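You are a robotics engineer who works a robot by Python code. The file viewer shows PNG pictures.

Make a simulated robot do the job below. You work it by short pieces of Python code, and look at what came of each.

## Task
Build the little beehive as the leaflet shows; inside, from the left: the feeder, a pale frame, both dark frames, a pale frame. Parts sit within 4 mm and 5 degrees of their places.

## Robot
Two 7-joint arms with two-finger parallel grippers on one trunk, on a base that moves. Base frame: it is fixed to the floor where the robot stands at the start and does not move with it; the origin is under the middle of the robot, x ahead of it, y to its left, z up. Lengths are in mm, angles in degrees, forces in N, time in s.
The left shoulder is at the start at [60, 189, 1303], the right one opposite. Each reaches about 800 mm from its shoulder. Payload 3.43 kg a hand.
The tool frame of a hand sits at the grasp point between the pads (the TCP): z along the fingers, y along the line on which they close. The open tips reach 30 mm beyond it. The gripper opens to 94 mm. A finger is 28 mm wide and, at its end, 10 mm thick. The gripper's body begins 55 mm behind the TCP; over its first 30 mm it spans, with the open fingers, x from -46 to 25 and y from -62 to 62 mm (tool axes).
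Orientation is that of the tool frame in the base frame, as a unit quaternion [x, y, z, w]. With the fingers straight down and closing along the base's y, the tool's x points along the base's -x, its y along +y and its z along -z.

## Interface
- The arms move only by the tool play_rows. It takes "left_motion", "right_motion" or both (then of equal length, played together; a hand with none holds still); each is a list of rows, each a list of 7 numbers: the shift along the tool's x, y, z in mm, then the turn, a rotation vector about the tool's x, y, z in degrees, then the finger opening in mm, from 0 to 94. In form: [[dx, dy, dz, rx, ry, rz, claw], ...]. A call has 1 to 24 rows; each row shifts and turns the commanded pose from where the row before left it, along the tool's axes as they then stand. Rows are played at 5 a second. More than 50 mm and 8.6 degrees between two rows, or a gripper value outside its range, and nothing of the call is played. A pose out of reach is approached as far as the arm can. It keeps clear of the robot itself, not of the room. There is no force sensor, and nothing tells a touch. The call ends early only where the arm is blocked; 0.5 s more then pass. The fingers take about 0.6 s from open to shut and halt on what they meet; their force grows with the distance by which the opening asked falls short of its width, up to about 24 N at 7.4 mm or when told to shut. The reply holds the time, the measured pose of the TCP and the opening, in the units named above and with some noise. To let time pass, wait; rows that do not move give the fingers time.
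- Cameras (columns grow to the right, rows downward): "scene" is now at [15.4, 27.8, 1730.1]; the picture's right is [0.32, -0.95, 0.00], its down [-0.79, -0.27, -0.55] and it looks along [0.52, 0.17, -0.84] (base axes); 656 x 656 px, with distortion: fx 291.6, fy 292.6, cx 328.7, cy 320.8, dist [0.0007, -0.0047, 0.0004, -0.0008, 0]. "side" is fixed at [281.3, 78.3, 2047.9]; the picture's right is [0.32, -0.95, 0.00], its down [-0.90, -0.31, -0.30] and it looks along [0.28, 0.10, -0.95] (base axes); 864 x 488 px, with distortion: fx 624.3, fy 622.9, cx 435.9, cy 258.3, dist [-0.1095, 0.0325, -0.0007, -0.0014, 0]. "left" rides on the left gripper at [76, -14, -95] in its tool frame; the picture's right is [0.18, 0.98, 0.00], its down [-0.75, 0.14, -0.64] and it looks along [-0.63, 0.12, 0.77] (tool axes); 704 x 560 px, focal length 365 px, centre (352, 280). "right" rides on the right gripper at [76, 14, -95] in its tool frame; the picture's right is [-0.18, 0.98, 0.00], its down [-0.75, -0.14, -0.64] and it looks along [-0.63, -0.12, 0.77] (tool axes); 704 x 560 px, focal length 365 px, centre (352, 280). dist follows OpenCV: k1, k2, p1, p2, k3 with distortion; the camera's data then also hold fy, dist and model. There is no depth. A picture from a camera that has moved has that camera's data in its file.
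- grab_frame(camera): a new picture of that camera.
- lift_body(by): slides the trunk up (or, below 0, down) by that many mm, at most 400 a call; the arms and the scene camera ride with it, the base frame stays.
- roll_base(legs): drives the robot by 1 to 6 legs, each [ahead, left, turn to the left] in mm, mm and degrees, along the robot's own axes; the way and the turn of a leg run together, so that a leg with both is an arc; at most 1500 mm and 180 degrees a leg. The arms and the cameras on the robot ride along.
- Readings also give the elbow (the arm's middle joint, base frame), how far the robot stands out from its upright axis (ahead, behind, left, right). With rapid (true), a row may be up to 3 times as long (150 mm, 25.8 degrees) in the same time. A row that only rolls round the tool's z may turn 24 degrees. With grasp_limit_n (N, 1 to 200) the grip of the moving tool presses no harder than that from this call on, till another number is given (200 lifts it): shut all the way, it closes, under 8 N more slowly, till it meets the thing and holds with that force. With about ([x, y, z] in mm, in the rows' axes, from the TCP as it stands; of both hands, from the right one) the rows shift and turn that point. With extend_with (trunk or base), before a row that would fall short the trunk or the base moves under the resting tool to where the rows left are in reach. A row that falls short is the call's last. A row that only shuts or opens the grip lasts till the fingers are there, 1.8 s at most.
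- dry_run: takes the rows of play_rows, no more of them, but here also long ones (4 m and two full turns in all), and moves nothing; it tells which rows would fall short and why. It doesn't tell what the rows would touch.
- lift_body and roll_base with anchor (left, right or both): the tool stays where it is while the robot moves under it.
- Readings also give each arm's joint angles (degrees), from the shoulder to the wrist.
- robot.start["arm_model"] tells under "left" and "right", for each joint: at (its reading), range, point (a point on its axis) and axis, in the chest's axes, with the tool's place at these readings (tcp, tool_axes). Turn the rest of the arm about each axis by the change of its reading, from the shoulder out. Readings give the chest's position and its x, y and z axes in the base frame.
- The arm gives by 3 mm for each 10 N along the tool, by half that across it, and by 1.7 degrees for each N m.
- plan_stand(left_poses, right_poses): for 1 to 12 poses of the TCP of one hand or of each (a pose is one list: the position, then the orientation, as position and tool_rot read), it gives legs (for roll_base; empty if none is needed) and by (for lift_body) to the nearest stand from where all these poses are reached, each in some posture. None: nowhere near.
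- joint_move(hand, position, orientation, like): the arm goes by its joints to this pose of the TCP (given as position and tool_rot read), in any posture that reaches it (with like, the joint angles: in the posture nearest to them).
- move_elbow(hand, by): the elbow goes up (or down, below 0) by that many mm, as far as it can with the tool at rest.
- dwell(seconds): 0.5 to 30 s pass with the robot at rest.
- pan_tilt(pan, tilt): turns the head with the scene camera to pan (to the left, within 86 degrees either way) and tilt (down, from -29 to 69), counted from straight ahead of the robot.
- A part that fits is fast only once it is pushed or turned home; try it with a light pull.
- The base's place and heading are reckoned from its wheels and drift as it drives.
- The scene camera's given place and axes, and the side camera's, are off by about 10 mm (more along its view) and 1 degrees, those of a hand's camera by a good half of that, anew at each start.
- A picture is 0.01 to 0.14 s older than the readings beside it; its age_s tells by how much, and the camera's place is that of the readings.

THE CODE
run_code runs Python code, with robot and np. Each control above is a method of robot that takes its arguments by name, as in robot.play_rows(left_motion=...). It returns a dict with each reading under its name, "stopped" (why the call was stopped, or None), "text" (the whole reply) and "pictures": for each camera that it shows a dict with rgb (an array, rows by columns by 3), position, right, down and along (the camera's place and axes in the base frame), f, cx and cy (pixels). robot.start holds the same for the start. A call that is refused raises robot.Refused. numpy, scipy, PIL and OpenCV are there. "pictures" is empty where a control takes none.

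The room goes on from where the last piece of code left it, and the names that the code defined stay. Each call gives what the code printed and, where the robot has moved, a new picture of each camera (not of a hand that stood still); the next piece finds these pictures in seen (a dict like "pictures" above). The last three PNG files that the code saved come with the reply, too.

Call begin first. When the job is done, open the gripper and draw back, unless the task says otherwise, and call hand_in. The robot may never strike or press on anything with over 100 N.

Request:
begin()

```text
The code runs in /workdir/runs/start0.
time_s: 0.0
left_position: [199.6, 519.4, 1047.0]
left_tool_rot: [0.0, 1.0, -0.001, 0.0]
left_grip_width: 93.9
left_joint angles: [67.1, 30.4, 27.1, 102.8, -0.1, 19.6, -67.0]
left_elbow: [151.8, 403.4, 1495.6]
right_position: [285.4, 11.7, 1130.5]
right_tool_rot: [0.0, 1.0, -0.001, 0.0]
right_grip_width: 94.0
right_joint angles: [-41.3, 13.4, 21.6, 120.4, 0.1, 24.5, 41.3]
right_elbow: [180.0, -85.3, 1569.6]
trunk travel left (down, up): [-875.0, 115.0]
robot x, y, heading: [-1.4, 5.0, -0.0]
stands out: [341.0, 230.0, 581.0, 279.0]
chest position: [1.1, 1.8, 1303.2]
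chest axes: [[1.0, 0.0, -0.0006], [0.0, 1.0, -0.0016], [0.0006, 0.0016, 1.0]]
head pan, tilt: [18.5, 56.8]
at 0 s; pictures: scene, right, left, side
```

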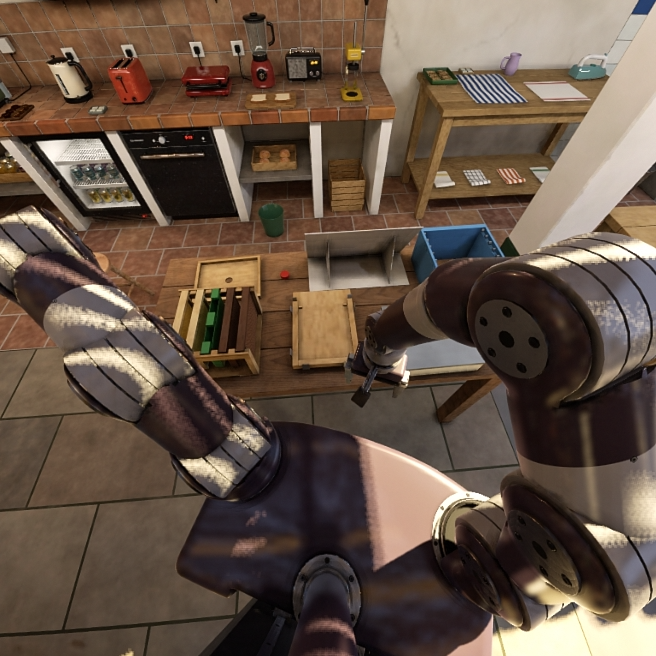

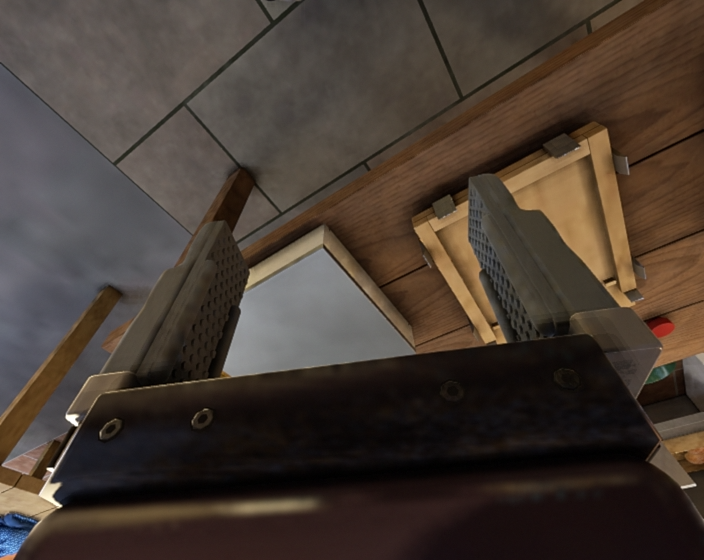

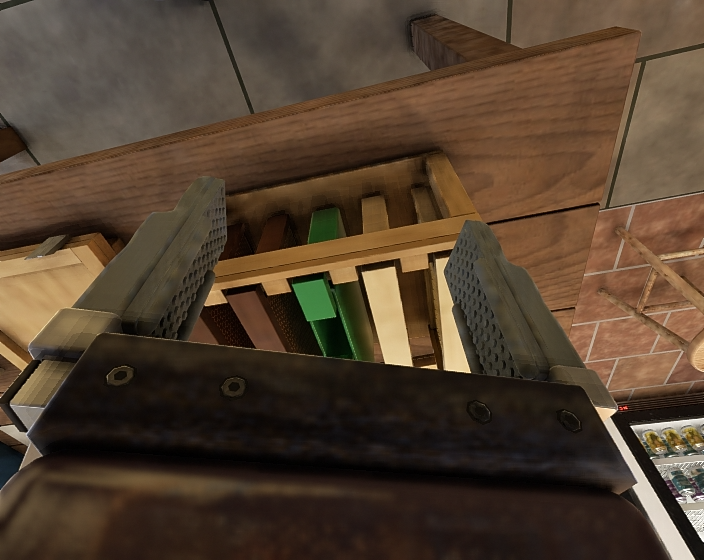

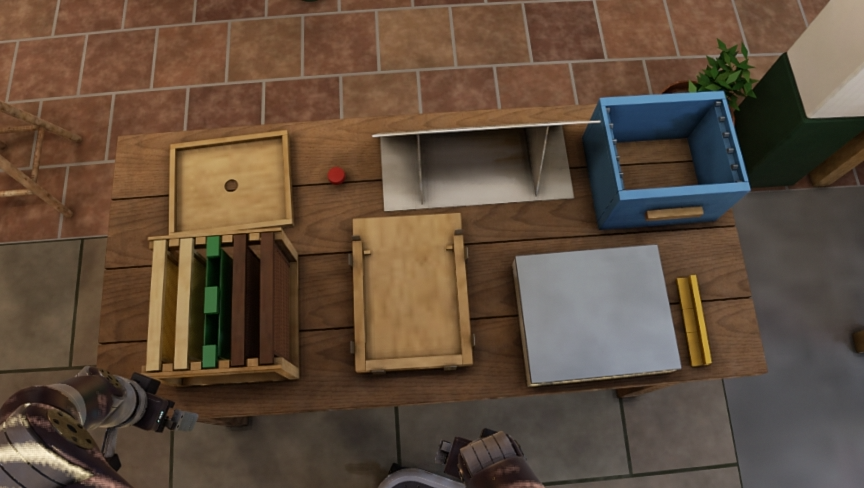

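```python
import numpy as np, cv2
from PIL import Image
print(robot.start.keys())
for k,v in robot.start.items():
    if k not in ('pictures','text'): print(k, v)
for k,p in robot.start['pictures'].items():
    print(k, {a:(b if a!='rgb' else b.shape) for a,b in p.items()})
def save(img,name,box=None,scale=1):
    im=Image.fromarray(img)
    if box: im=im.crop(box)
    if scale!=1: im=im.resize((int(im.width*scale),int(im.height*scale)),Image.LANCZOS)
    im.save(name)
P=robot.start['pictures']
save(P['scene']['rgb'],'a.png',(140,190,540,420),3.5)
save(P['side']['rgb'],'b.png',(80,70,480,420),3)
save(P['side']['rgb'],'c.png',(400,70,800,420),3)
```

```text
dict_keys(['stopped', 'text', 'time_s', 'left_position', 'left_tool_rot', 'left_grip_width', 'left_joint angles', 'left_elbow', 'right_position', 'right_tool_rot', 'right_grip_width', 'right_joint angles', 'right_elbow', 'trunk travel left (down, up)', 'robot x, y, heading', 'stands out', 'chest position', 'chest axes', 'head pan, tilt', 'pictures', 'arm_model'])
stopped None
time_s 0.0
left_position [199.6, 519.4, 1047.0]
left_tool_rot [0.0, 1.0, -0.001, 0.0]
left_grip_width 93.9
left_joint angles [67.1, 30.4, 27.1, 102.8, -0.1, 19.6, -67.0]
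left_elbow [151.8, 403.4, 1495.6]
right_position [285.4, 11.7, 1130.5]
right_tool_rot [0.0, 1.0, -0.001, 0.0]
right_grip_width 94.0
right_joint angles [-41.3, 13.4, 21.6, 120.4, 0.1, 24.5, 41.3]
right_elbow [180.0, -85.3, 1569.6]
trunk travel left (down, up) [-875.0, 115.0]
robot x, y, heading [-1.4, 5.0, -0.0]
stands out [341.0, 230.0, 581.0, 279.0]
chest position [1.1, 1.8, 1303.2]
chest axes [[1.0, 0.0, -0.0006], [0.0, 1.0, -0.0016], [0.0006, 0.0016, 1.0]]
head pan, tilt [18.5, 56.8]
arm_model {'left': {'at': [67.07, 30.4, 27.07, 102.85, -0.05, 19.65, -67.03], 'range': [[-129.0, 129.0], [-18.0, 155.0], [-26.0, 95.0], [2.0, 147.0], [-164.0, 164.0], [-115.0, 55.0], [-172.0, 172.0]], 'point': [[59.3, 186.8, -99.3], [59.2, 186.7, 0.7], [90.4, 260.4, 137.8], [149.8, 400.8, 194.2], [173.9, 457.8, 124.5], [198.1, 515.2, -48.5], [198.2, 515.4, -118.5]], 'axis': [[-0.0006, -0.0016, 1.0], [-0.921, 0.3896, 0.0001], [-0.921, 0.3896, 0.0001], [-0.921, 0.3896, 0.0001], [-0.1318, -0.3118, 0.941], [-0.9207, 0.3904, 0.0004], [-0.0006, -0.0024, 1.0]], 'slides': [False, False, False, False, False, False, False], 'tcp': [198.3, 515.7, -253.5], 'tool_axes': [[-1.0, 0.0001, -0.0006], [0.0001, 1.0, 0.0024], [0.0006, 0.0024, -1.0]]}, 'right': {'at': [-41.34, 13.37, 21.64, 120.42, 0.06, 24.55, 41.28], 'range': [[-129.0, 129.0], [-18.0, 155.0], [-26.0, 95.0], [2.0, 147.0], [-164.0, 164.0], [-115.0, 55.0], [-172.0, 172.0]], 'point': [[59.3, -190.8, -99.9], [59.2, -191.0, 0.1], [86.7, -167.0, 154.6], [176.3, -88.2, 265.0], [227.0, -43.5, 200.8], [284.6, 7.3, 33.6], [284.6, 7.4, -36.4]], 'axis': [[0.0006, 0.0016, -1.0], [-0.6605, 0.7508, 0.0008], [-0.6605, 0.7508, 0.0008], [-0.6605, 0.7508, 0.0008], [0.3128, 0.2762, -0.9088], [-0.6598, 0.7514, 0.0013], [0.0007, 0.0023, -1.0]], 'slides': [False, False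, False, False, False, False, False], 'tcp': [284.7, 7.7, -171.4], 'tool_axes': [[-1.0, 0.0, -0.0007], [0.0, 1.0, 0.0023], [0.0007, 0.0023, -1.0]]}}
scene {'position': array([  15.4,   27.8, 1730.1]), 'right': array([ 0.3177, -0.9482,  0.0014]), 'down': array([-0.7942, -0.2669, -0.546 ]), 'along': array([ 0.518 ,  0.1724, -0.8378]), 'f': 291.6, 'cx': 328.7, 'cy': 320.8, 'fy': 292.6, 'dist': array([ 0.0007, -0.0047,  0.0004, -0.0008,  0.    ]), 'model': 'radial', 'age_s': 0.047, 'rgb': (656, 656, 3)}
right {'position': array([ 209.9,   26.2, 1225.2]), 'right': array([1.847e-01, 9.828e-01, 4.000e-04]), 'down': array([ 0.753 , -0.1417,  0.6426]), 'along': array([ 0.6317, -0.1183, -0.7661]), 'f': 364.7, 'cx': 352.0, 'cy': 280.0, 'age_s': 0.041, 'rgb': (560, 704, 3)}
left {'position': array([ 123.6,  505.2, 1141.6]), 'right': array([-1.840e-01,  9.829e-01, -6.000e-04]), 'down': array([0.7535, 0.1415, 0.642 ]), 'along': array([ 0.6311,  0.1176, -0.7667]), 'f': 364.7, 'cx': 352.0, 'cy': 280.0, 'age_s': 0.038, 'rgb': (560, 704, 3)}
side {'position': array([ 281.3,   78.3, 2047.9]), 'right': array([ 0.323 , -0.9464,  0.    ]), 'down': array([-0.9025, -0.308 , -0.301 ]), 'along': array([ 0.2848,  0.0972, -0.9536]), 'f': 624.3, 'cx': 435.9, 'cy': 258.3, 'fy': 622.9, 'dist': array([-0.1095,  0.0325, -0.0007, -0.0014,  0.    ]), 'model': 'radial', 'age_s': 0.038, 'rgb': (488, 864, 3)}
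at 0 s; pictures: a.png, b.png, c.png
```

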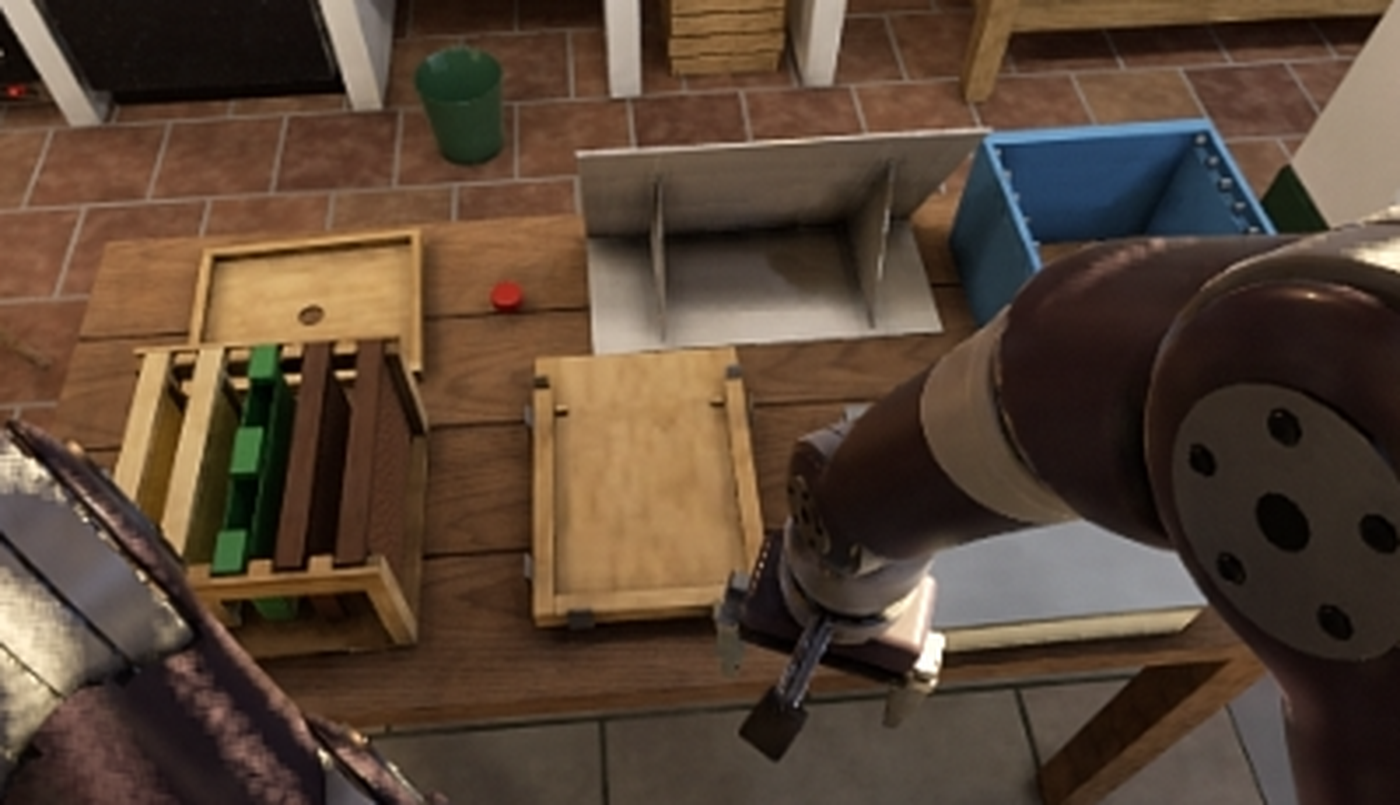

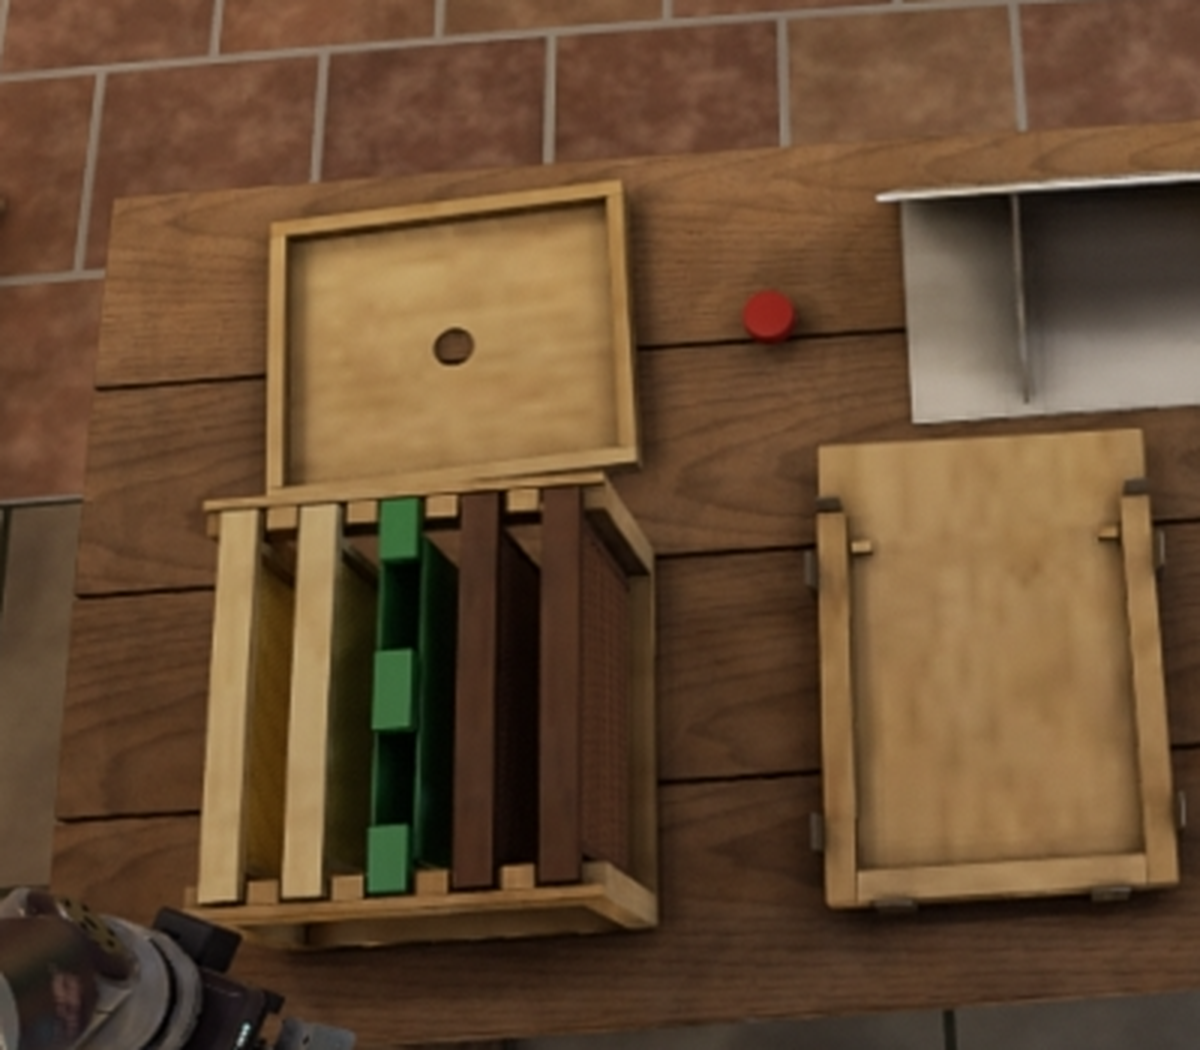

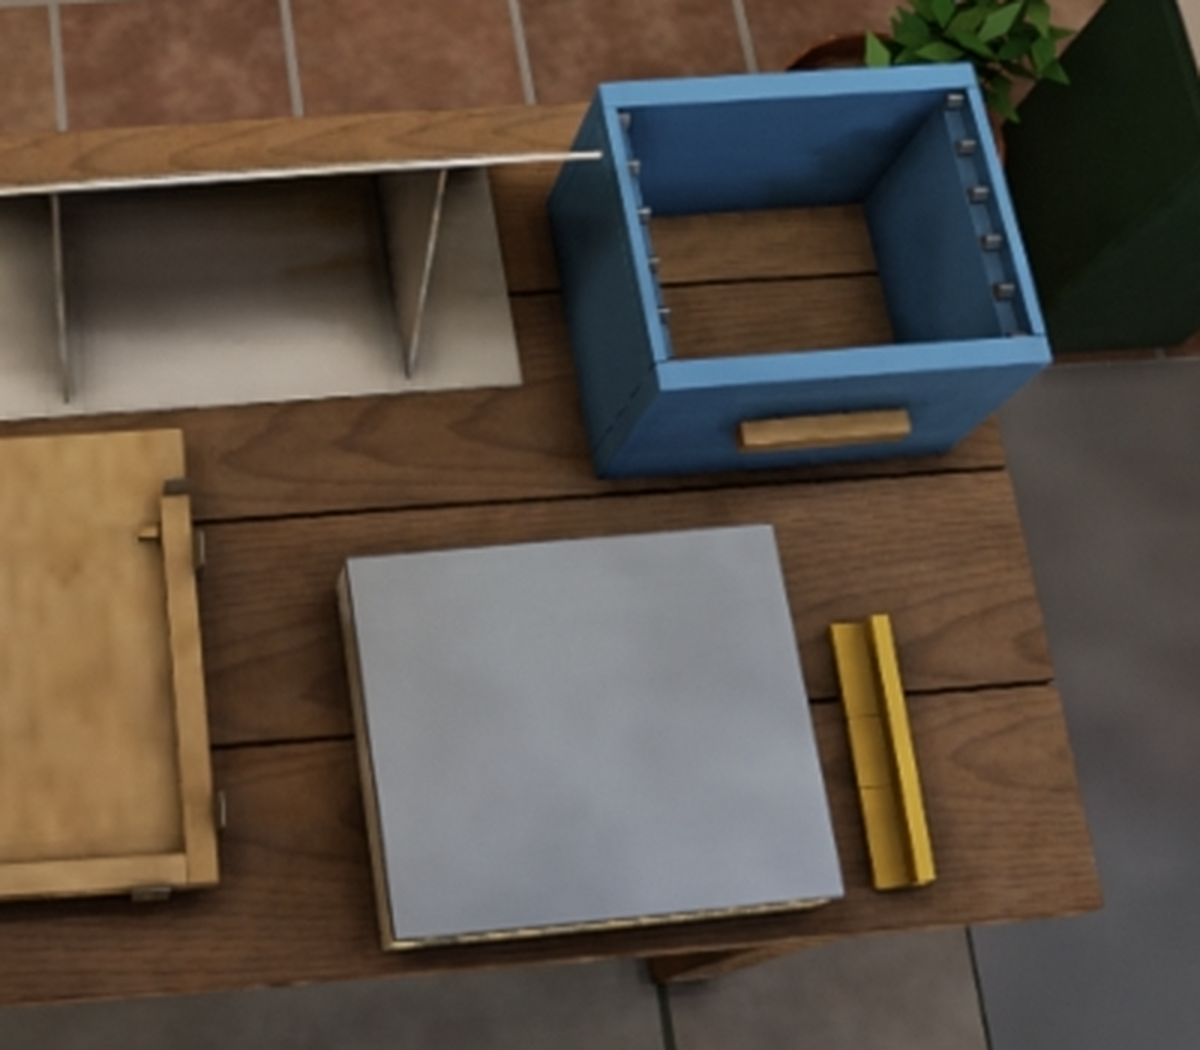

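```python
from scipy.spatial.transform import Rotation as Rot
from scipy.optimize import least_squares
def K_(p):
    return np.array([[p['f'],0,p['cx']],[0,p.get('fy',p['f']),p['cy']],[0,0,1.]])
def camR(p):
    M=np.array([p['right'],p['down'],p['along']],float).T
    u,s,vt=np.linalg.svd(M); return u@vt
def ray(p,uv):
    d=np.array(p.get('dist',np.zeros(5)),float)
    n=cv2.undistortPointsIter(np.array([[uv]],float),K_(p),d,None,None,(cv2.TERM_CRITERIA_COUNT|cv2.TERM_CRITERIA_EPS,50,1e-9))[0,0]
    v=camR(p)@np.array([n[0],n[1],1.]); return np.array(p['position'],float), v/np.linalg.norm(v)
def proj(p,X):
    X=np.atleast_2d(np.array(X,float))
    c=(X-np.array(p['position']))@camR(p)
    d=np.array(p.get('dist',np.zeros(5)),float)
    uv,_=cv2.projectPoints(c.reshape(-1,1,3),np.zeros(3),np.zeros(3),K_(p),d)
    return uv.reshape(-1,2)
def onz(p,uv,z):
    o,v=ray(p,uv); return o+v*(z-o[2])/v[2]
def tri(obs):
    A=np.zeros((3,3));b=np.zeros(3);rs=[]
    for p,uv in obs:
        o,v=ray(p,uv);M=np.eye(3)-np.outer(v,v);A+=M;b+=M@o;rs.append((o,M))
    X=np.linalg.solve(A,b)
    return X,[round(float(np.linalg.norm(M@(X-o))),1) for o,M in rs]
np.set_printoptions(precision=1,suppress=True,linewidth=160)
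S0=P['side'];C0=P['scene'];L0=P['left'];R0=P['right']
sa=lambda x,y:(140+x/3.5-.36,190+y/3.5-.36)
sb=lambda x,y:(80+x/3-.33,70+y/3-.33)
sc=lambda x,y:(400+x/3-.33,70+y/3-.33)
print('table far left',tri([(C0,sa(105,243)),(S0,sb(115,200))]))
print('red',tri([(C0,sa(507,294)),(S0,sb(769,315)),(R0,(660,326))]))
print('floor far left',tri([(C0,sa(536,358)),(S0,sb(819,447))]))
print('floor near left',tri([(C0,sa(534,612)),(S0,sb(826,905)),(R0,(605,124))]))
print('leaflet top left',tri([(C0,sa(578,153)),(S0,sb(878,198))]))
print('leaflet top right',tri([(C0,sa(990,131)),(S0,sc(601,155))]))
print('box top far left',tri([(C0,sa(988,137)),(S0,sc(601,85))]))
print('box top far right',tri([(C0,sa(1210,119)),(S0,sc(972,63))]))
print('table near left',tri([(L0,(640,30)),(S0,(90,420))]))
print('roof corner',tri([(R0,(325,247)),(S0,sc(393,938))]))
for nm,uv in dict(tfl=(118,137),tnr=(767,373),tnl=(190,420),tfr=(720,98)).items(): print(nm,onz(S0,uv,750))
```

```text
table far left (array([ 712.6, 1036.2,  747.7]), [3.6, 3.6])
red (array([774.6, 479.1, 782.4]), [4.3, 2.9, 7.1])
floor far left (array([684.4, 406.2, 788.9]), [0.2, 0.2])
floor near left (array([379.9, 279. , 806.8]), [3.3, 2.9, 6.1])
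leaflet top left (array([ 770. ,  368.4, 1032.1]), [0.6, 0.6])
leaflet top right (array([ 935.9,  -21.4, 1033.3]), [0.7, 0.7])
box top far left (array([1053.5,  -22.9,  935.1]), [5.6, 5.6])
box top far right (array([1153.6, -265.4,  947. ]), [4.5, 4.5])
table near left (array([107.8, 765.5, 759.7]), [9.1, 9.1])
roof corner (array([462.2, -53.4, 847.5]), [2.1, 2.1])
tfl [ 712.  1030.1  750. ]
tnr [ 653.6 -540.9  750. ]
tnl [174.3 576.2 750. ]
tfr [1285.  -316.1  750. ]
at 0 s; pictures: none, as the robot has not moved
```

```python
views={}
for i,(pan,tilt) in enumerate([(80,40),(25,25),(-45,40)]):
    r=robot.pan_tilt(pan=pan,tilt=tilt)
    p=r['pictures'].get('scene') or robot.grab_frame(camera='scene')['pictures']['scene']
    views[i]=p
    save(p['rgb'],f'v{i}.png',None,1.6)
print(r['text'])
```

```text
time_s: 5.2
left_position: [199.6, 519.3, 1046.9]
left_tool_rot: [0.0, 1.0, -0.001, -0.001]
left_grip_width: 93.9
left_joint angles: [67.1, 30.4, 27.1, 102.8, -0.1, 19.7, -67.0]
left_elbow: [151.8, 403.4, 1495.6]
right_position: [285.4, 11.6, 1130.4]
right_tool_rot: [0.0, 1.0, -0.001, -0.001]
right_grip_width: 94.0
right_joint angles: [-41.4, 13.4, 21.6, 120.4, 0.0, 24.6, 41.3]
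right_elbow: [176.5, -87.1, 1566.6]
trunk travel left (down, up): [-875.0, 115.0]
robot x, y, heading: [-1.4, 5.0, -0.0]
stands out: [341.0, 230.0, 581.0, 279.0]
chest position: [1.1, 1.8, 1303.2]
chest axes: [[1.0, 0.0, -0.0006], [0.0, 1.0, -0.0016], [0.0006, 0.0016, 1.0]]
head pan, tilt: [-45.0, 40.0]
at 5 s; pictures: scene, side, v0.png, v1.png, v2.png
```

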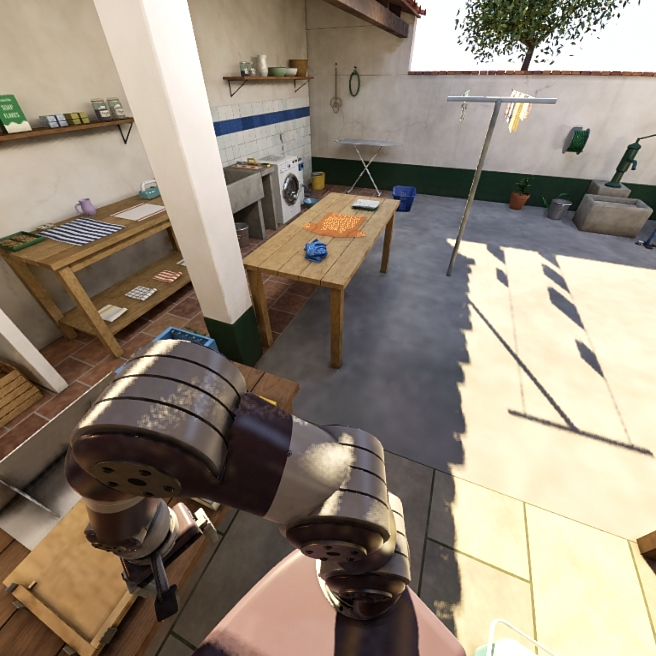

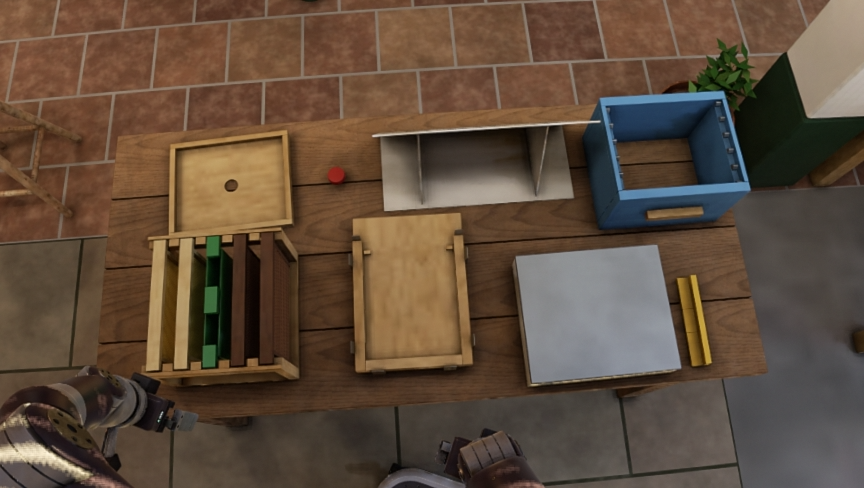

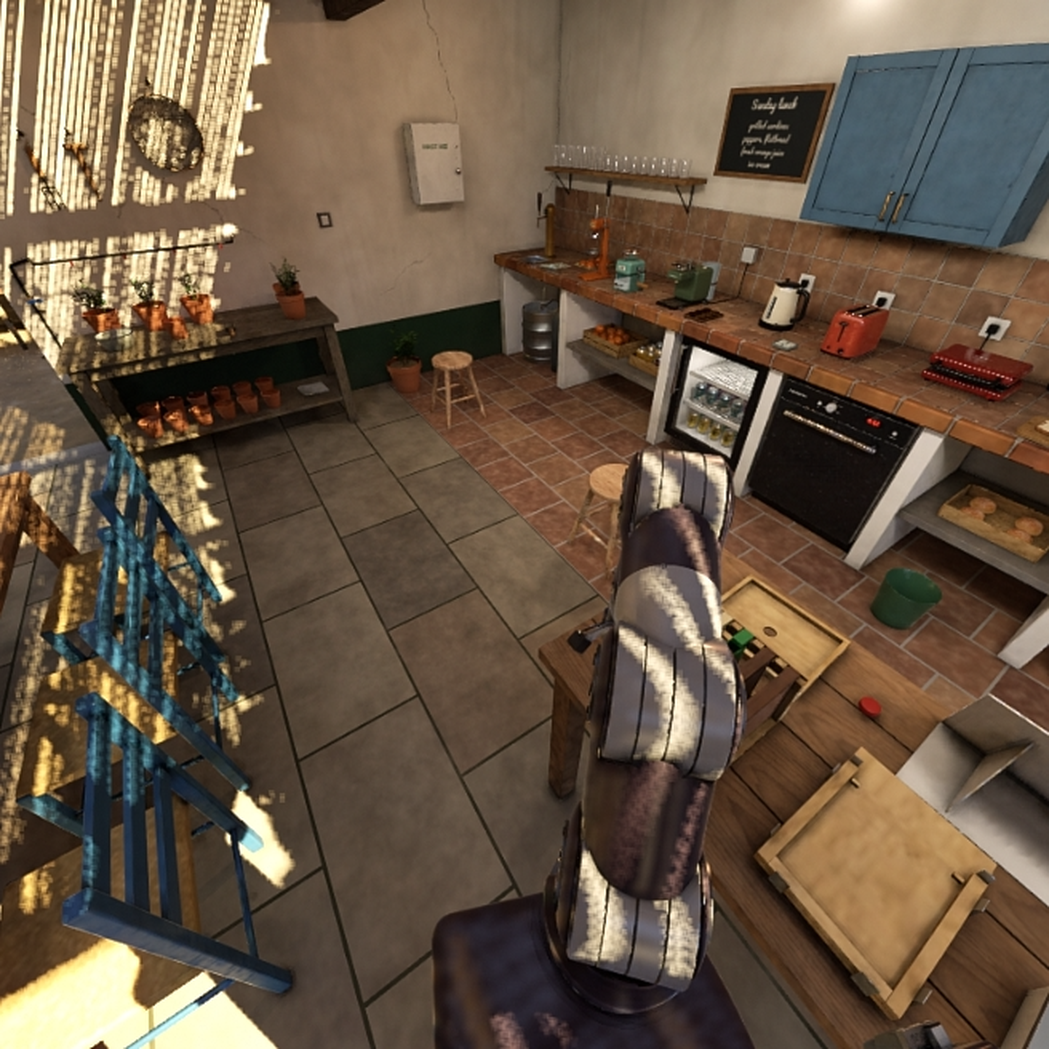

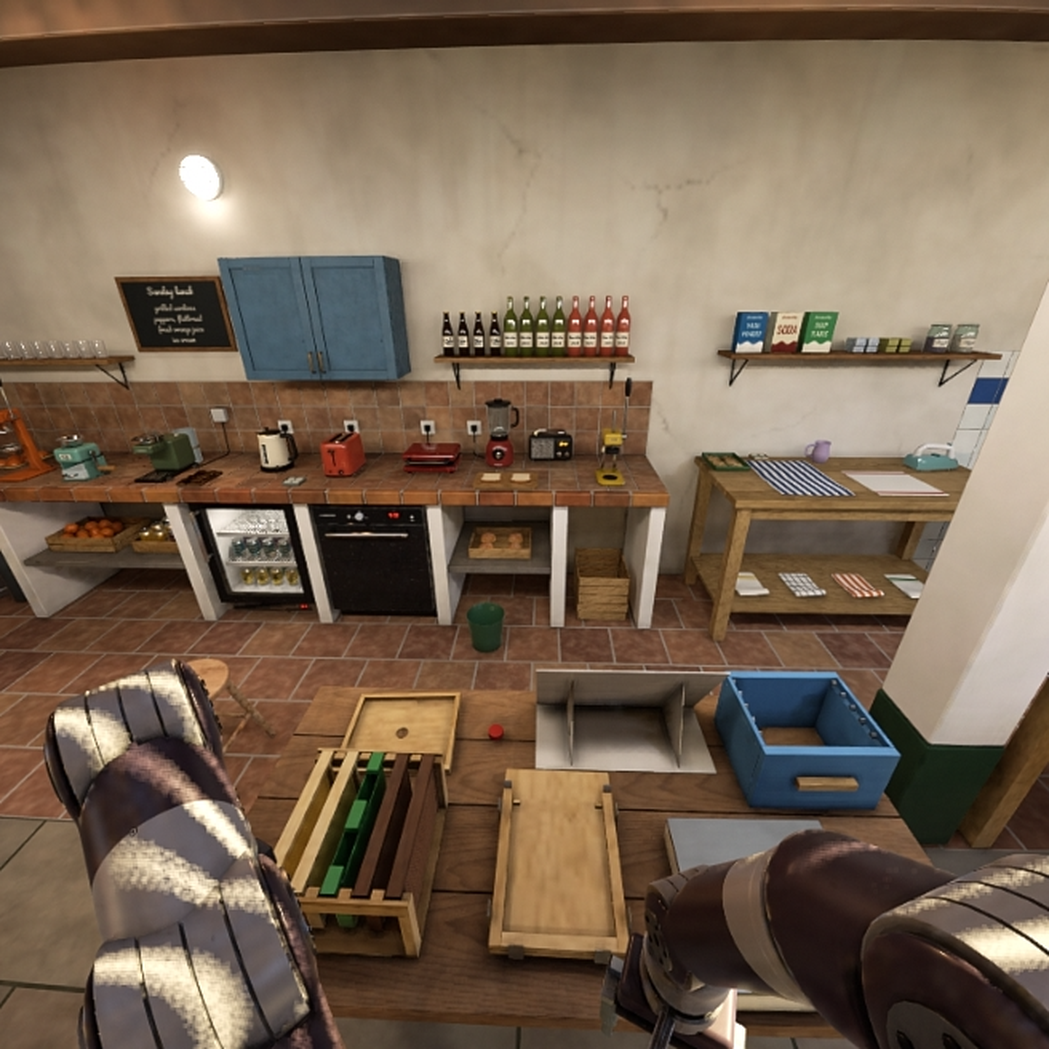

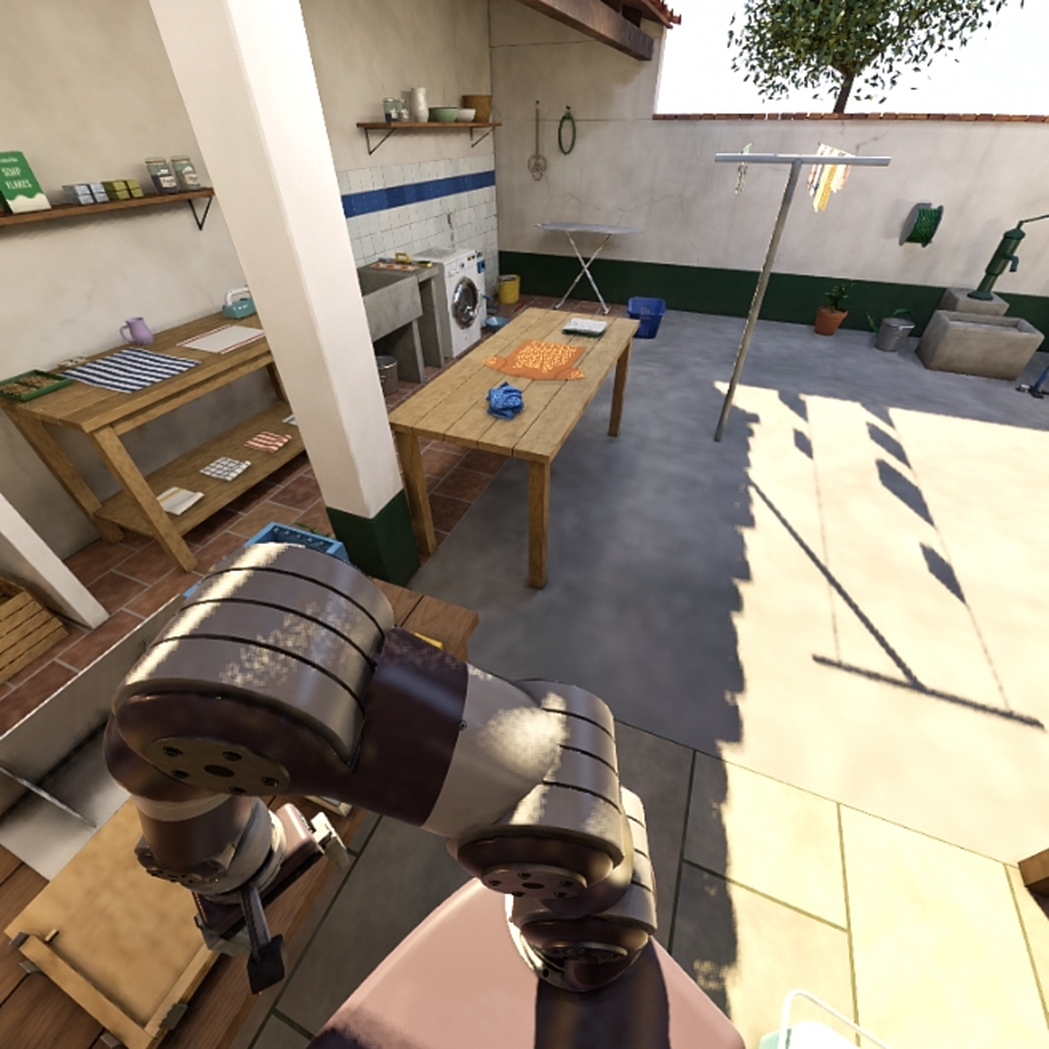

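```python
TH=np.radians(22.7)
def T2B(X):
    X=np.array(X,float); c,s=np.cos(TH),np.sin(TH)
    Y=X.copy(); Y[...,0]=c*X[...,0]-s*X[...,1]; Y[...,1]=s*X[...,0]+c*X[...,1]; return Y
def B2T(X):
    X=np.array(X,float); c,s=np.cos(TH),np.sin(TH)
    Y=X.copy(); Y[...,0]=c*X[...,0]+s*X[...,1]; Y[...,1]=-s*X[...,0]+c*X[...,1]; return Y
def ortho(p,z,ur,vr,res,grid=None,frame=T2B):
    us=np.arange(ur[1],ur[0],-res);vs=np.arange(vr[1],vr[0],-res)
    V,U=np.meshgrid(vs,us)
    X=frame(np.stack([U,V,np.full_like(U,z,dtype=float)],-1).reshape(-1,3))
    c=(X-np.array(p['position']))@camR(p)
    x=c[:,0]/c[:,2];y=c[:,1]/c[:,2];r2=x*x+y*y
    k1,k2,p1,p2,k3=p.get('dist',np.zeros(5))
    f=1+k1*r2+k2*r2**2+k3*r2**3
    xd=x*f+2*p1*x*y+p2*(r2+2*x*x);yd=y*f+p1*(r2+2*y*y)+2*p2*x*y
    mx=p['f']*xd+p['cx'];my=p.get('fy',p['f'])*yd+p['cy']
    bad=(c[:,2]<=0)|(r2>3.2); mx[bad]=-10;my[bad]=-10
    im=cv2.remap(p['rgb'],mx.reshape(U.shape).astype(np.float32),my.reshape(U.shape).astype(np.float32),cv2.INTER_CUBIC)
    if grid:
        ov=im.copy()
        for u in np.arange(np.ceil(ur[0]/grid)*grid,ur[1],grid):
            y=int(round((ur[1]-u)/res));cv2.line(ov,(0,y),(im.shape[1],y),(0,255,255),1)
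        for v in np.arange(np.ceil(vr[0]/grid)*grid,vr[1],grid):
            x=int(round((vr[1]-v)/res));cv2.line(ov,(x,0),(x,im.shape[0]),(0,255,255),1)
        im=cv2.addWeighted(im,.7,ov,.3,0)
        for u in np.arange(np.ceil(ur[0]/grid)*grid,ur[1],grid):
            y=int(round((ur[1]-u)/res));cv2.putText(im,str(int(u)),(2,y-2),0,.4,(255,255,0),1)
        for v in np.arange(np.ceil(vr[0]/grid)*grid,vr[1],grid):
            x=int(round((vr[1]-v)/res));cv2.putText(im,str(int(v)),(x+2,12),0,.4,(255,255,0),1)
    return im
save(ortho(views[0],0,(-1500,3200),(-1500,3500),5,500),'a.png')
save(ortho(S0,0,(-200,2200),(-1700,1900),3,200),'b.png')
save(ortho(S0,760,(300,1200),(-850,800),1.2,100),'c.png')
```

```text
at 5 s; pictures: a.png, b.png, c.png
```

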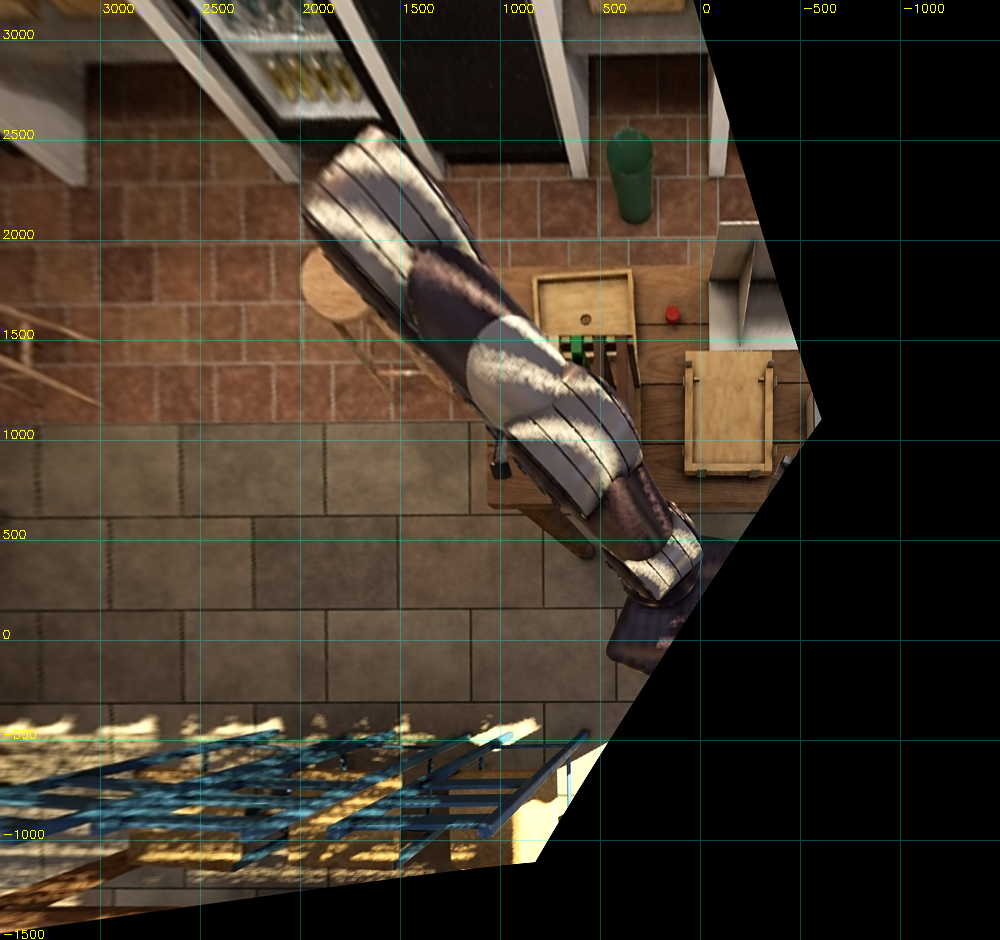

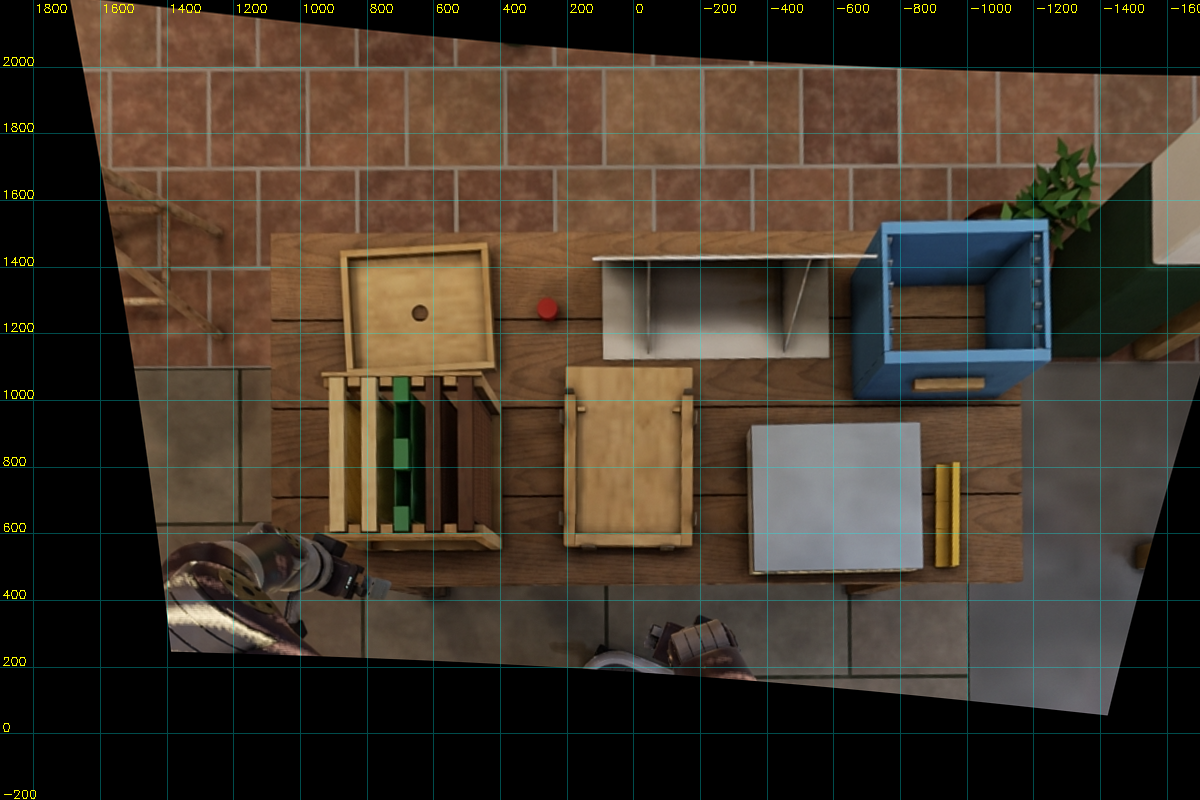

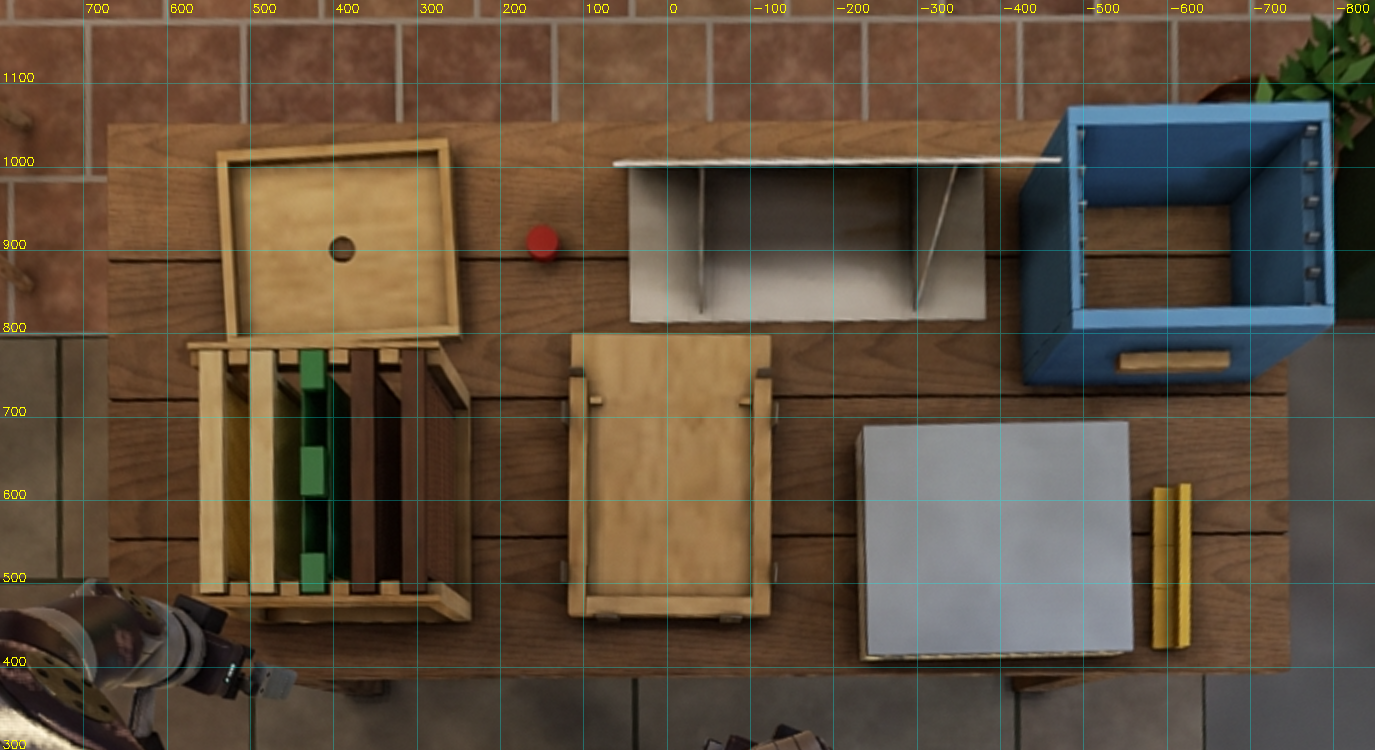

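```python
ST={}
def upd(r):
    for k,v in r.items():
        if k not in('pictures','text'): ST[k]=v
    if r.get('stopped'): print('STOPPED:',r['stopped'])
    return r
upd(r)
def pose(h):
    return np.array(ST[h+'_position'],float), Rot.from_quat(ST[h+'_tool_rot'])
def Rdown(yaw):  # yaw in base frame, deg
    return Rot.from_euler('z',yaw,degrees=True)*Rot.from_quat([0,1,0,0])
CL={'left':94.,'right':94.}
def mkrows(p0,R0_,p1,R1,c0,c1,n):
    rows=[];rv=(R0_.inv()*R1).as_rotvec()
    for i in range(n):
        Ri=R0_*Rot.from_rotvec(rv*i/n)
        d=Ri.inv().apply((p1-p0)/n)
        rows.append([*map(float,d),*map(float,np.degrees(rv/n)),float(c1)])
    return rows
def nrows(p0,R0_,p1,R1,step,astep):
    return max(1,int(np.ceil(np.linalg.norm(p1-p0)/step)),int(np.ceil(np.degrees((R0_.inv()*R1).magnitude())/astep)))
def state():
    for h in('left','right'):
        p,R=pose(h); print(h,'B',p,'T',B2T(p),'grip',ST[h+'_grip_width'],'j',ST[h+'_joint angles'])
    print('base',ST['robot x, y, heading'],'T',B2T(np.array(ST['robot x, y, heading'][:2])),'out',ST['stands out'],'trunk',ST['trunk travel left (down, up)'],'t',ST['time_s'])
def moveB(tg,step=35,astep=7,dry=False,**kw):
    # tg: {hand:(pos,R,claw)}
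    n=1;S={}
    for h,(p,R,c) in tg.items():
        p0,R0_=pose(h); p=p0 if p is None else np.array(p,float); R=R0_ if R is None else R; c=CL[h] if c is None else c
        S[h]=(p0,R0_,p,R,CL[h],c); n=max(n,nrows(p0,R0_,p,R,step,astep))
    rows={h:mkrows(*S[h],n) for h in S}
    if dry:
        r=robot.dry_run(**{h+'_motion':mkrows(*S[h],min(n,24)) for h in rows}); print(r['text']); return r
    for i in range(0,n,24):
        r=upd(robot.play_rows(**{h+'_motion':rows[h][i:i+24] for h in rows},**kw))
        for h in S: CL[h]=S[h][5]
        if r['stopped']: print(r['text'][:400]); break
    return r
moveB({'left':([230,170,1150],Rdown(0),None),'right':([230,-170,1150],Rdown(0),None)},dry=True)
print(r['text'])
```

```text
left hand would fall short: row 9, 10, 11 (row 9: the arm would meet the robot's body; short by 14.0 mm and 0.0 degrees; another posture of the arm reaches the last pose; with extend_with the robot looks for a place from which the rows are in reach)
time_s: 5.2
left_position: [199.6, 519.3, 1046.9]
left_tool_rot: [0.0, 1.0, -0.001, -0.001]
left_grip_width: 93.9
left_joint angles: [67.1, 30.4, 27.1, 102.8, -0.1, 19.7, -67.0]
left_elbow: [151.8, 403.4, 1495.6]
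right_position: [285.4, 11.6, 1130.4]
right_tool_rot: [0.0, 1.0, -0.001, -0.001]
right_grip_width: 94.0
right_joint angles: [-41.4, 13.4, 21.6, 120.4, 0.0, 24.6, 41.3]
right_elbow: [176.5, -87.1, 1566.6]
trunk travel left (down, up): [-875.0, 115.0]
robot x, y, heading: [-1.4, 5.0, -0.0]
stands out: [341.0, 230.0, 581.0, 279.0]
chest position: [1.1, 1.8, 1303.2]
chest axes: [[1.0, 0.0, -0.0006], [0.0, 1.0, -0.0016], [0.0006, 0.0016, 1.0]]
head pan, tilt: [-45.0, 40.0]
at 5 s; pictures: scene, side
```

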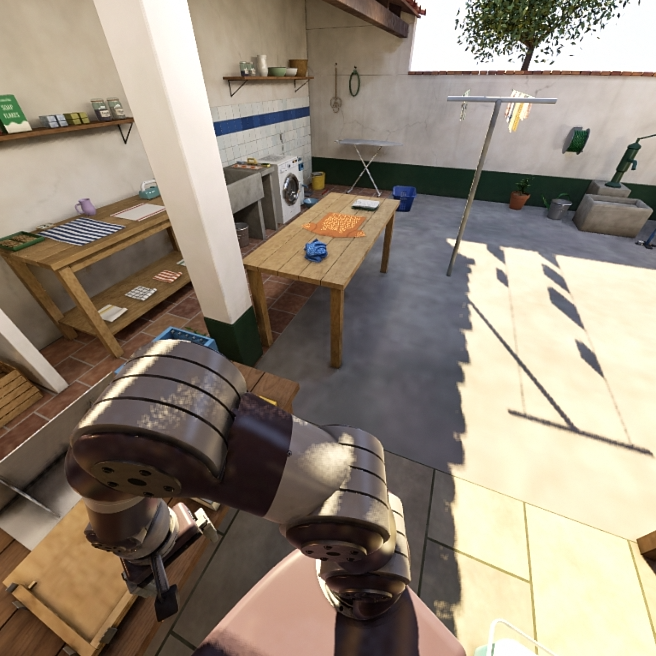

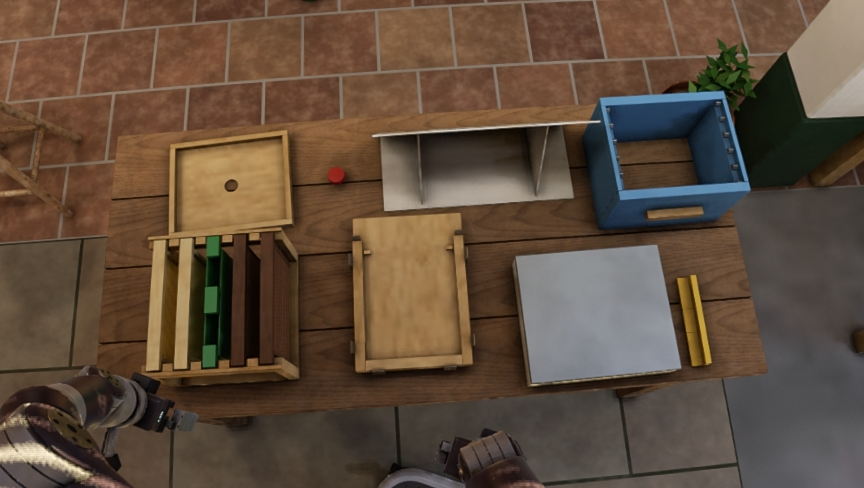

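```python
moveB({'left':([290,330,1140],Rdown(0),None),'right':([290,-100,1140],Rdown(0),None)})
moveB({'left':([290,180,1140],Rdown(0),None),'right':([290,-180,1140],Rdown(0),None)})
state()
r=upd(robot.roll_base(legs=[[0,0,22.7]]))
r=upd(robot.pan_tilt(pan=0,tilt=55))
state()
```

```text
left B [ 291.8  178.4 1138.9] T [ 338.    52.  1138.9] grip 93.9 j [-2.8, -0.4, 27.9, 131.9, -0.6, 20.5, 3.3]
right B [ 289.1 -179.2 1139.8] T [ 197.6 -276.9 1139.8] grip 94.0 j [-2.1, 1.5, 25.0, 134.3, 1.0, 18.9, 1.2]
base [-1.4, 5.0, -0.0] T [0.6 5.2] out [337.0, 230.0, 258.0, 256.0] trunk [-875.0, 115.0] t 9.2
left B [ 201.6  275.2 1138.7] T [ 292.2  176.1 1138.7] grip 93.9 j [-2.8, -0.3, 28.0, 131.8, -0.2, 20.4, 3.0]
right B [ 335.9  -53.9 1138.1] T [ 289.1 -179.4 1138.1] grip 94.0 j [-2.2, 1.6, 25.1, 134.3, 0.8, 18.8, 1.5]
base [3.3, -2.2, 22.5] T [ 2.2 -3.3] out [338.0, 264.0, 266.0, 266.0] trunk [-875.0, 115.0] t 12.5
at 12 s; pictures: scene, right, left, side
```

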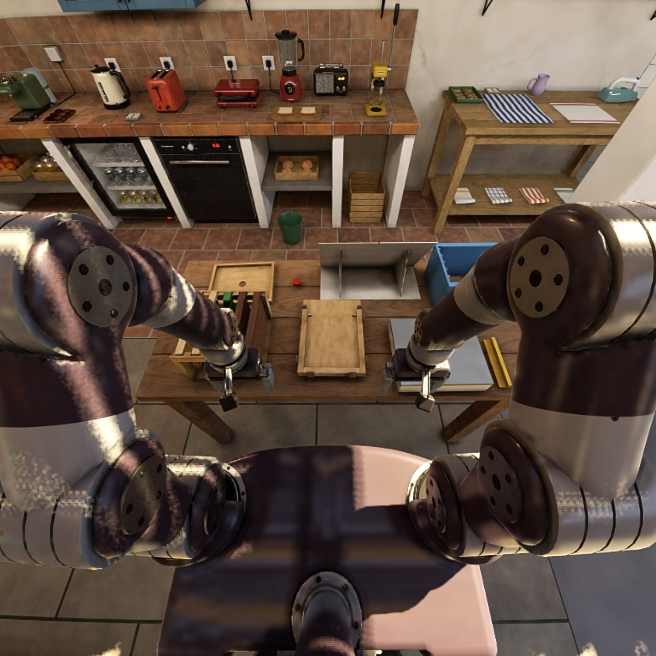

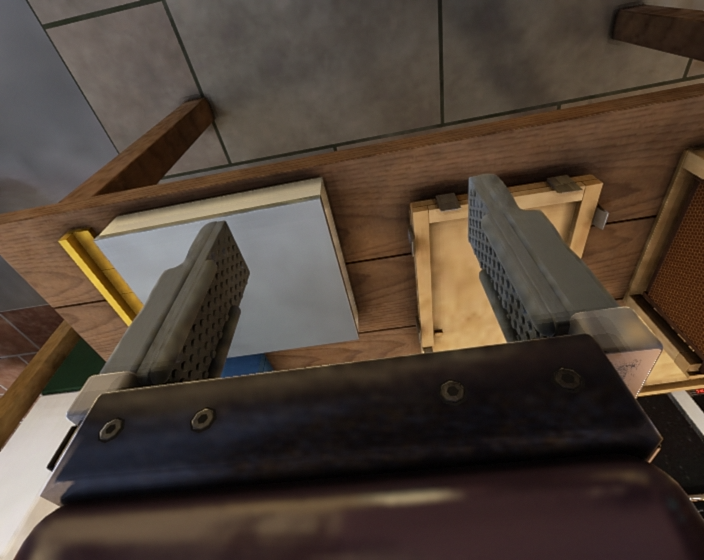

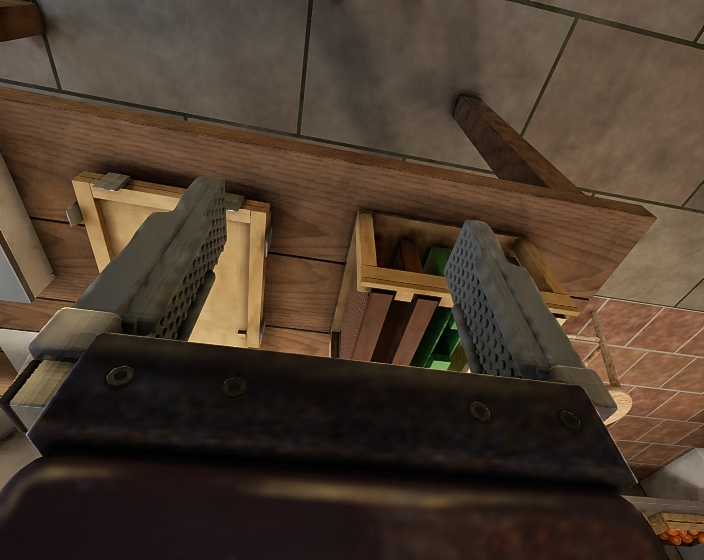

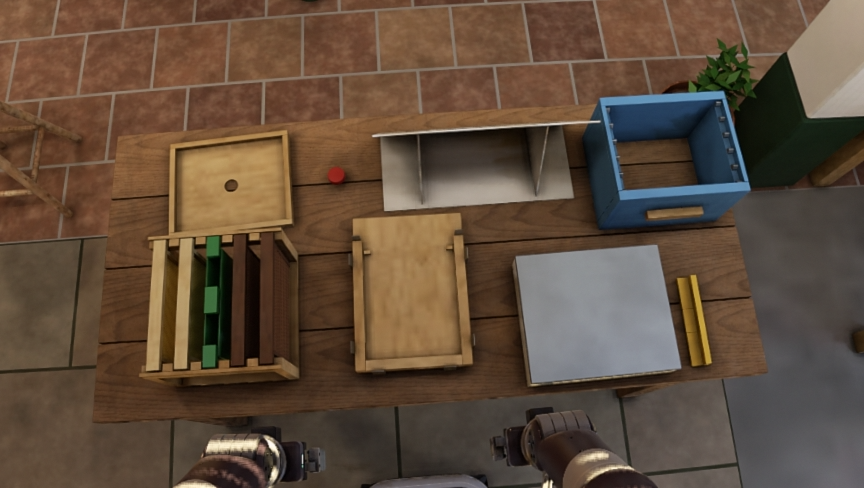

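```python
def grab(c):
    return robot.grab_frame(camera=c)['pictures'][c]
def look(pan,tilt):
    r=upd(robot.pan_tilt(pan=pan,tilt=tilt))
    return grab('scene')
base0={'scene':grab('scene'),'left':grab('left'),'right':grab('right'),'side':grab('side')}
r=upd(robot.roll_base(legs=[[0,1100,0]]))
state()
pa=look(0,45); pb=look(70,45)
save(ortho(pa,0,(-800,2800),(-800,3500),5,500),'a.png')
save(ortho(pb,0,(-800,2800),(-800,3500),5,500),'b.png')
```

```text
left B [-233.4 1291.5 1139. ] T [ 283.1 1281.5 1139. ] grip 93.9 j [-2.8, -0.3, 28.0, 131.8, -0.2, 20.4, 2.9]
right B [ -93.2  963.9 1138.7] T [ 286.   925.2 1138.7] grip 94.0 j [-2.2, 1.6, 25.1, 134.3, 0.7, 18.8, 1.5]
base [-427.9, 1010.4, 23.4] T [  -4.8 1097.3] out [338.0, 264.0, 265.0, 255.0] trunk [-875.0, 115.0] t 18.0
at 21 s; pictures: scene, right, left, side, a.png, b.png
```

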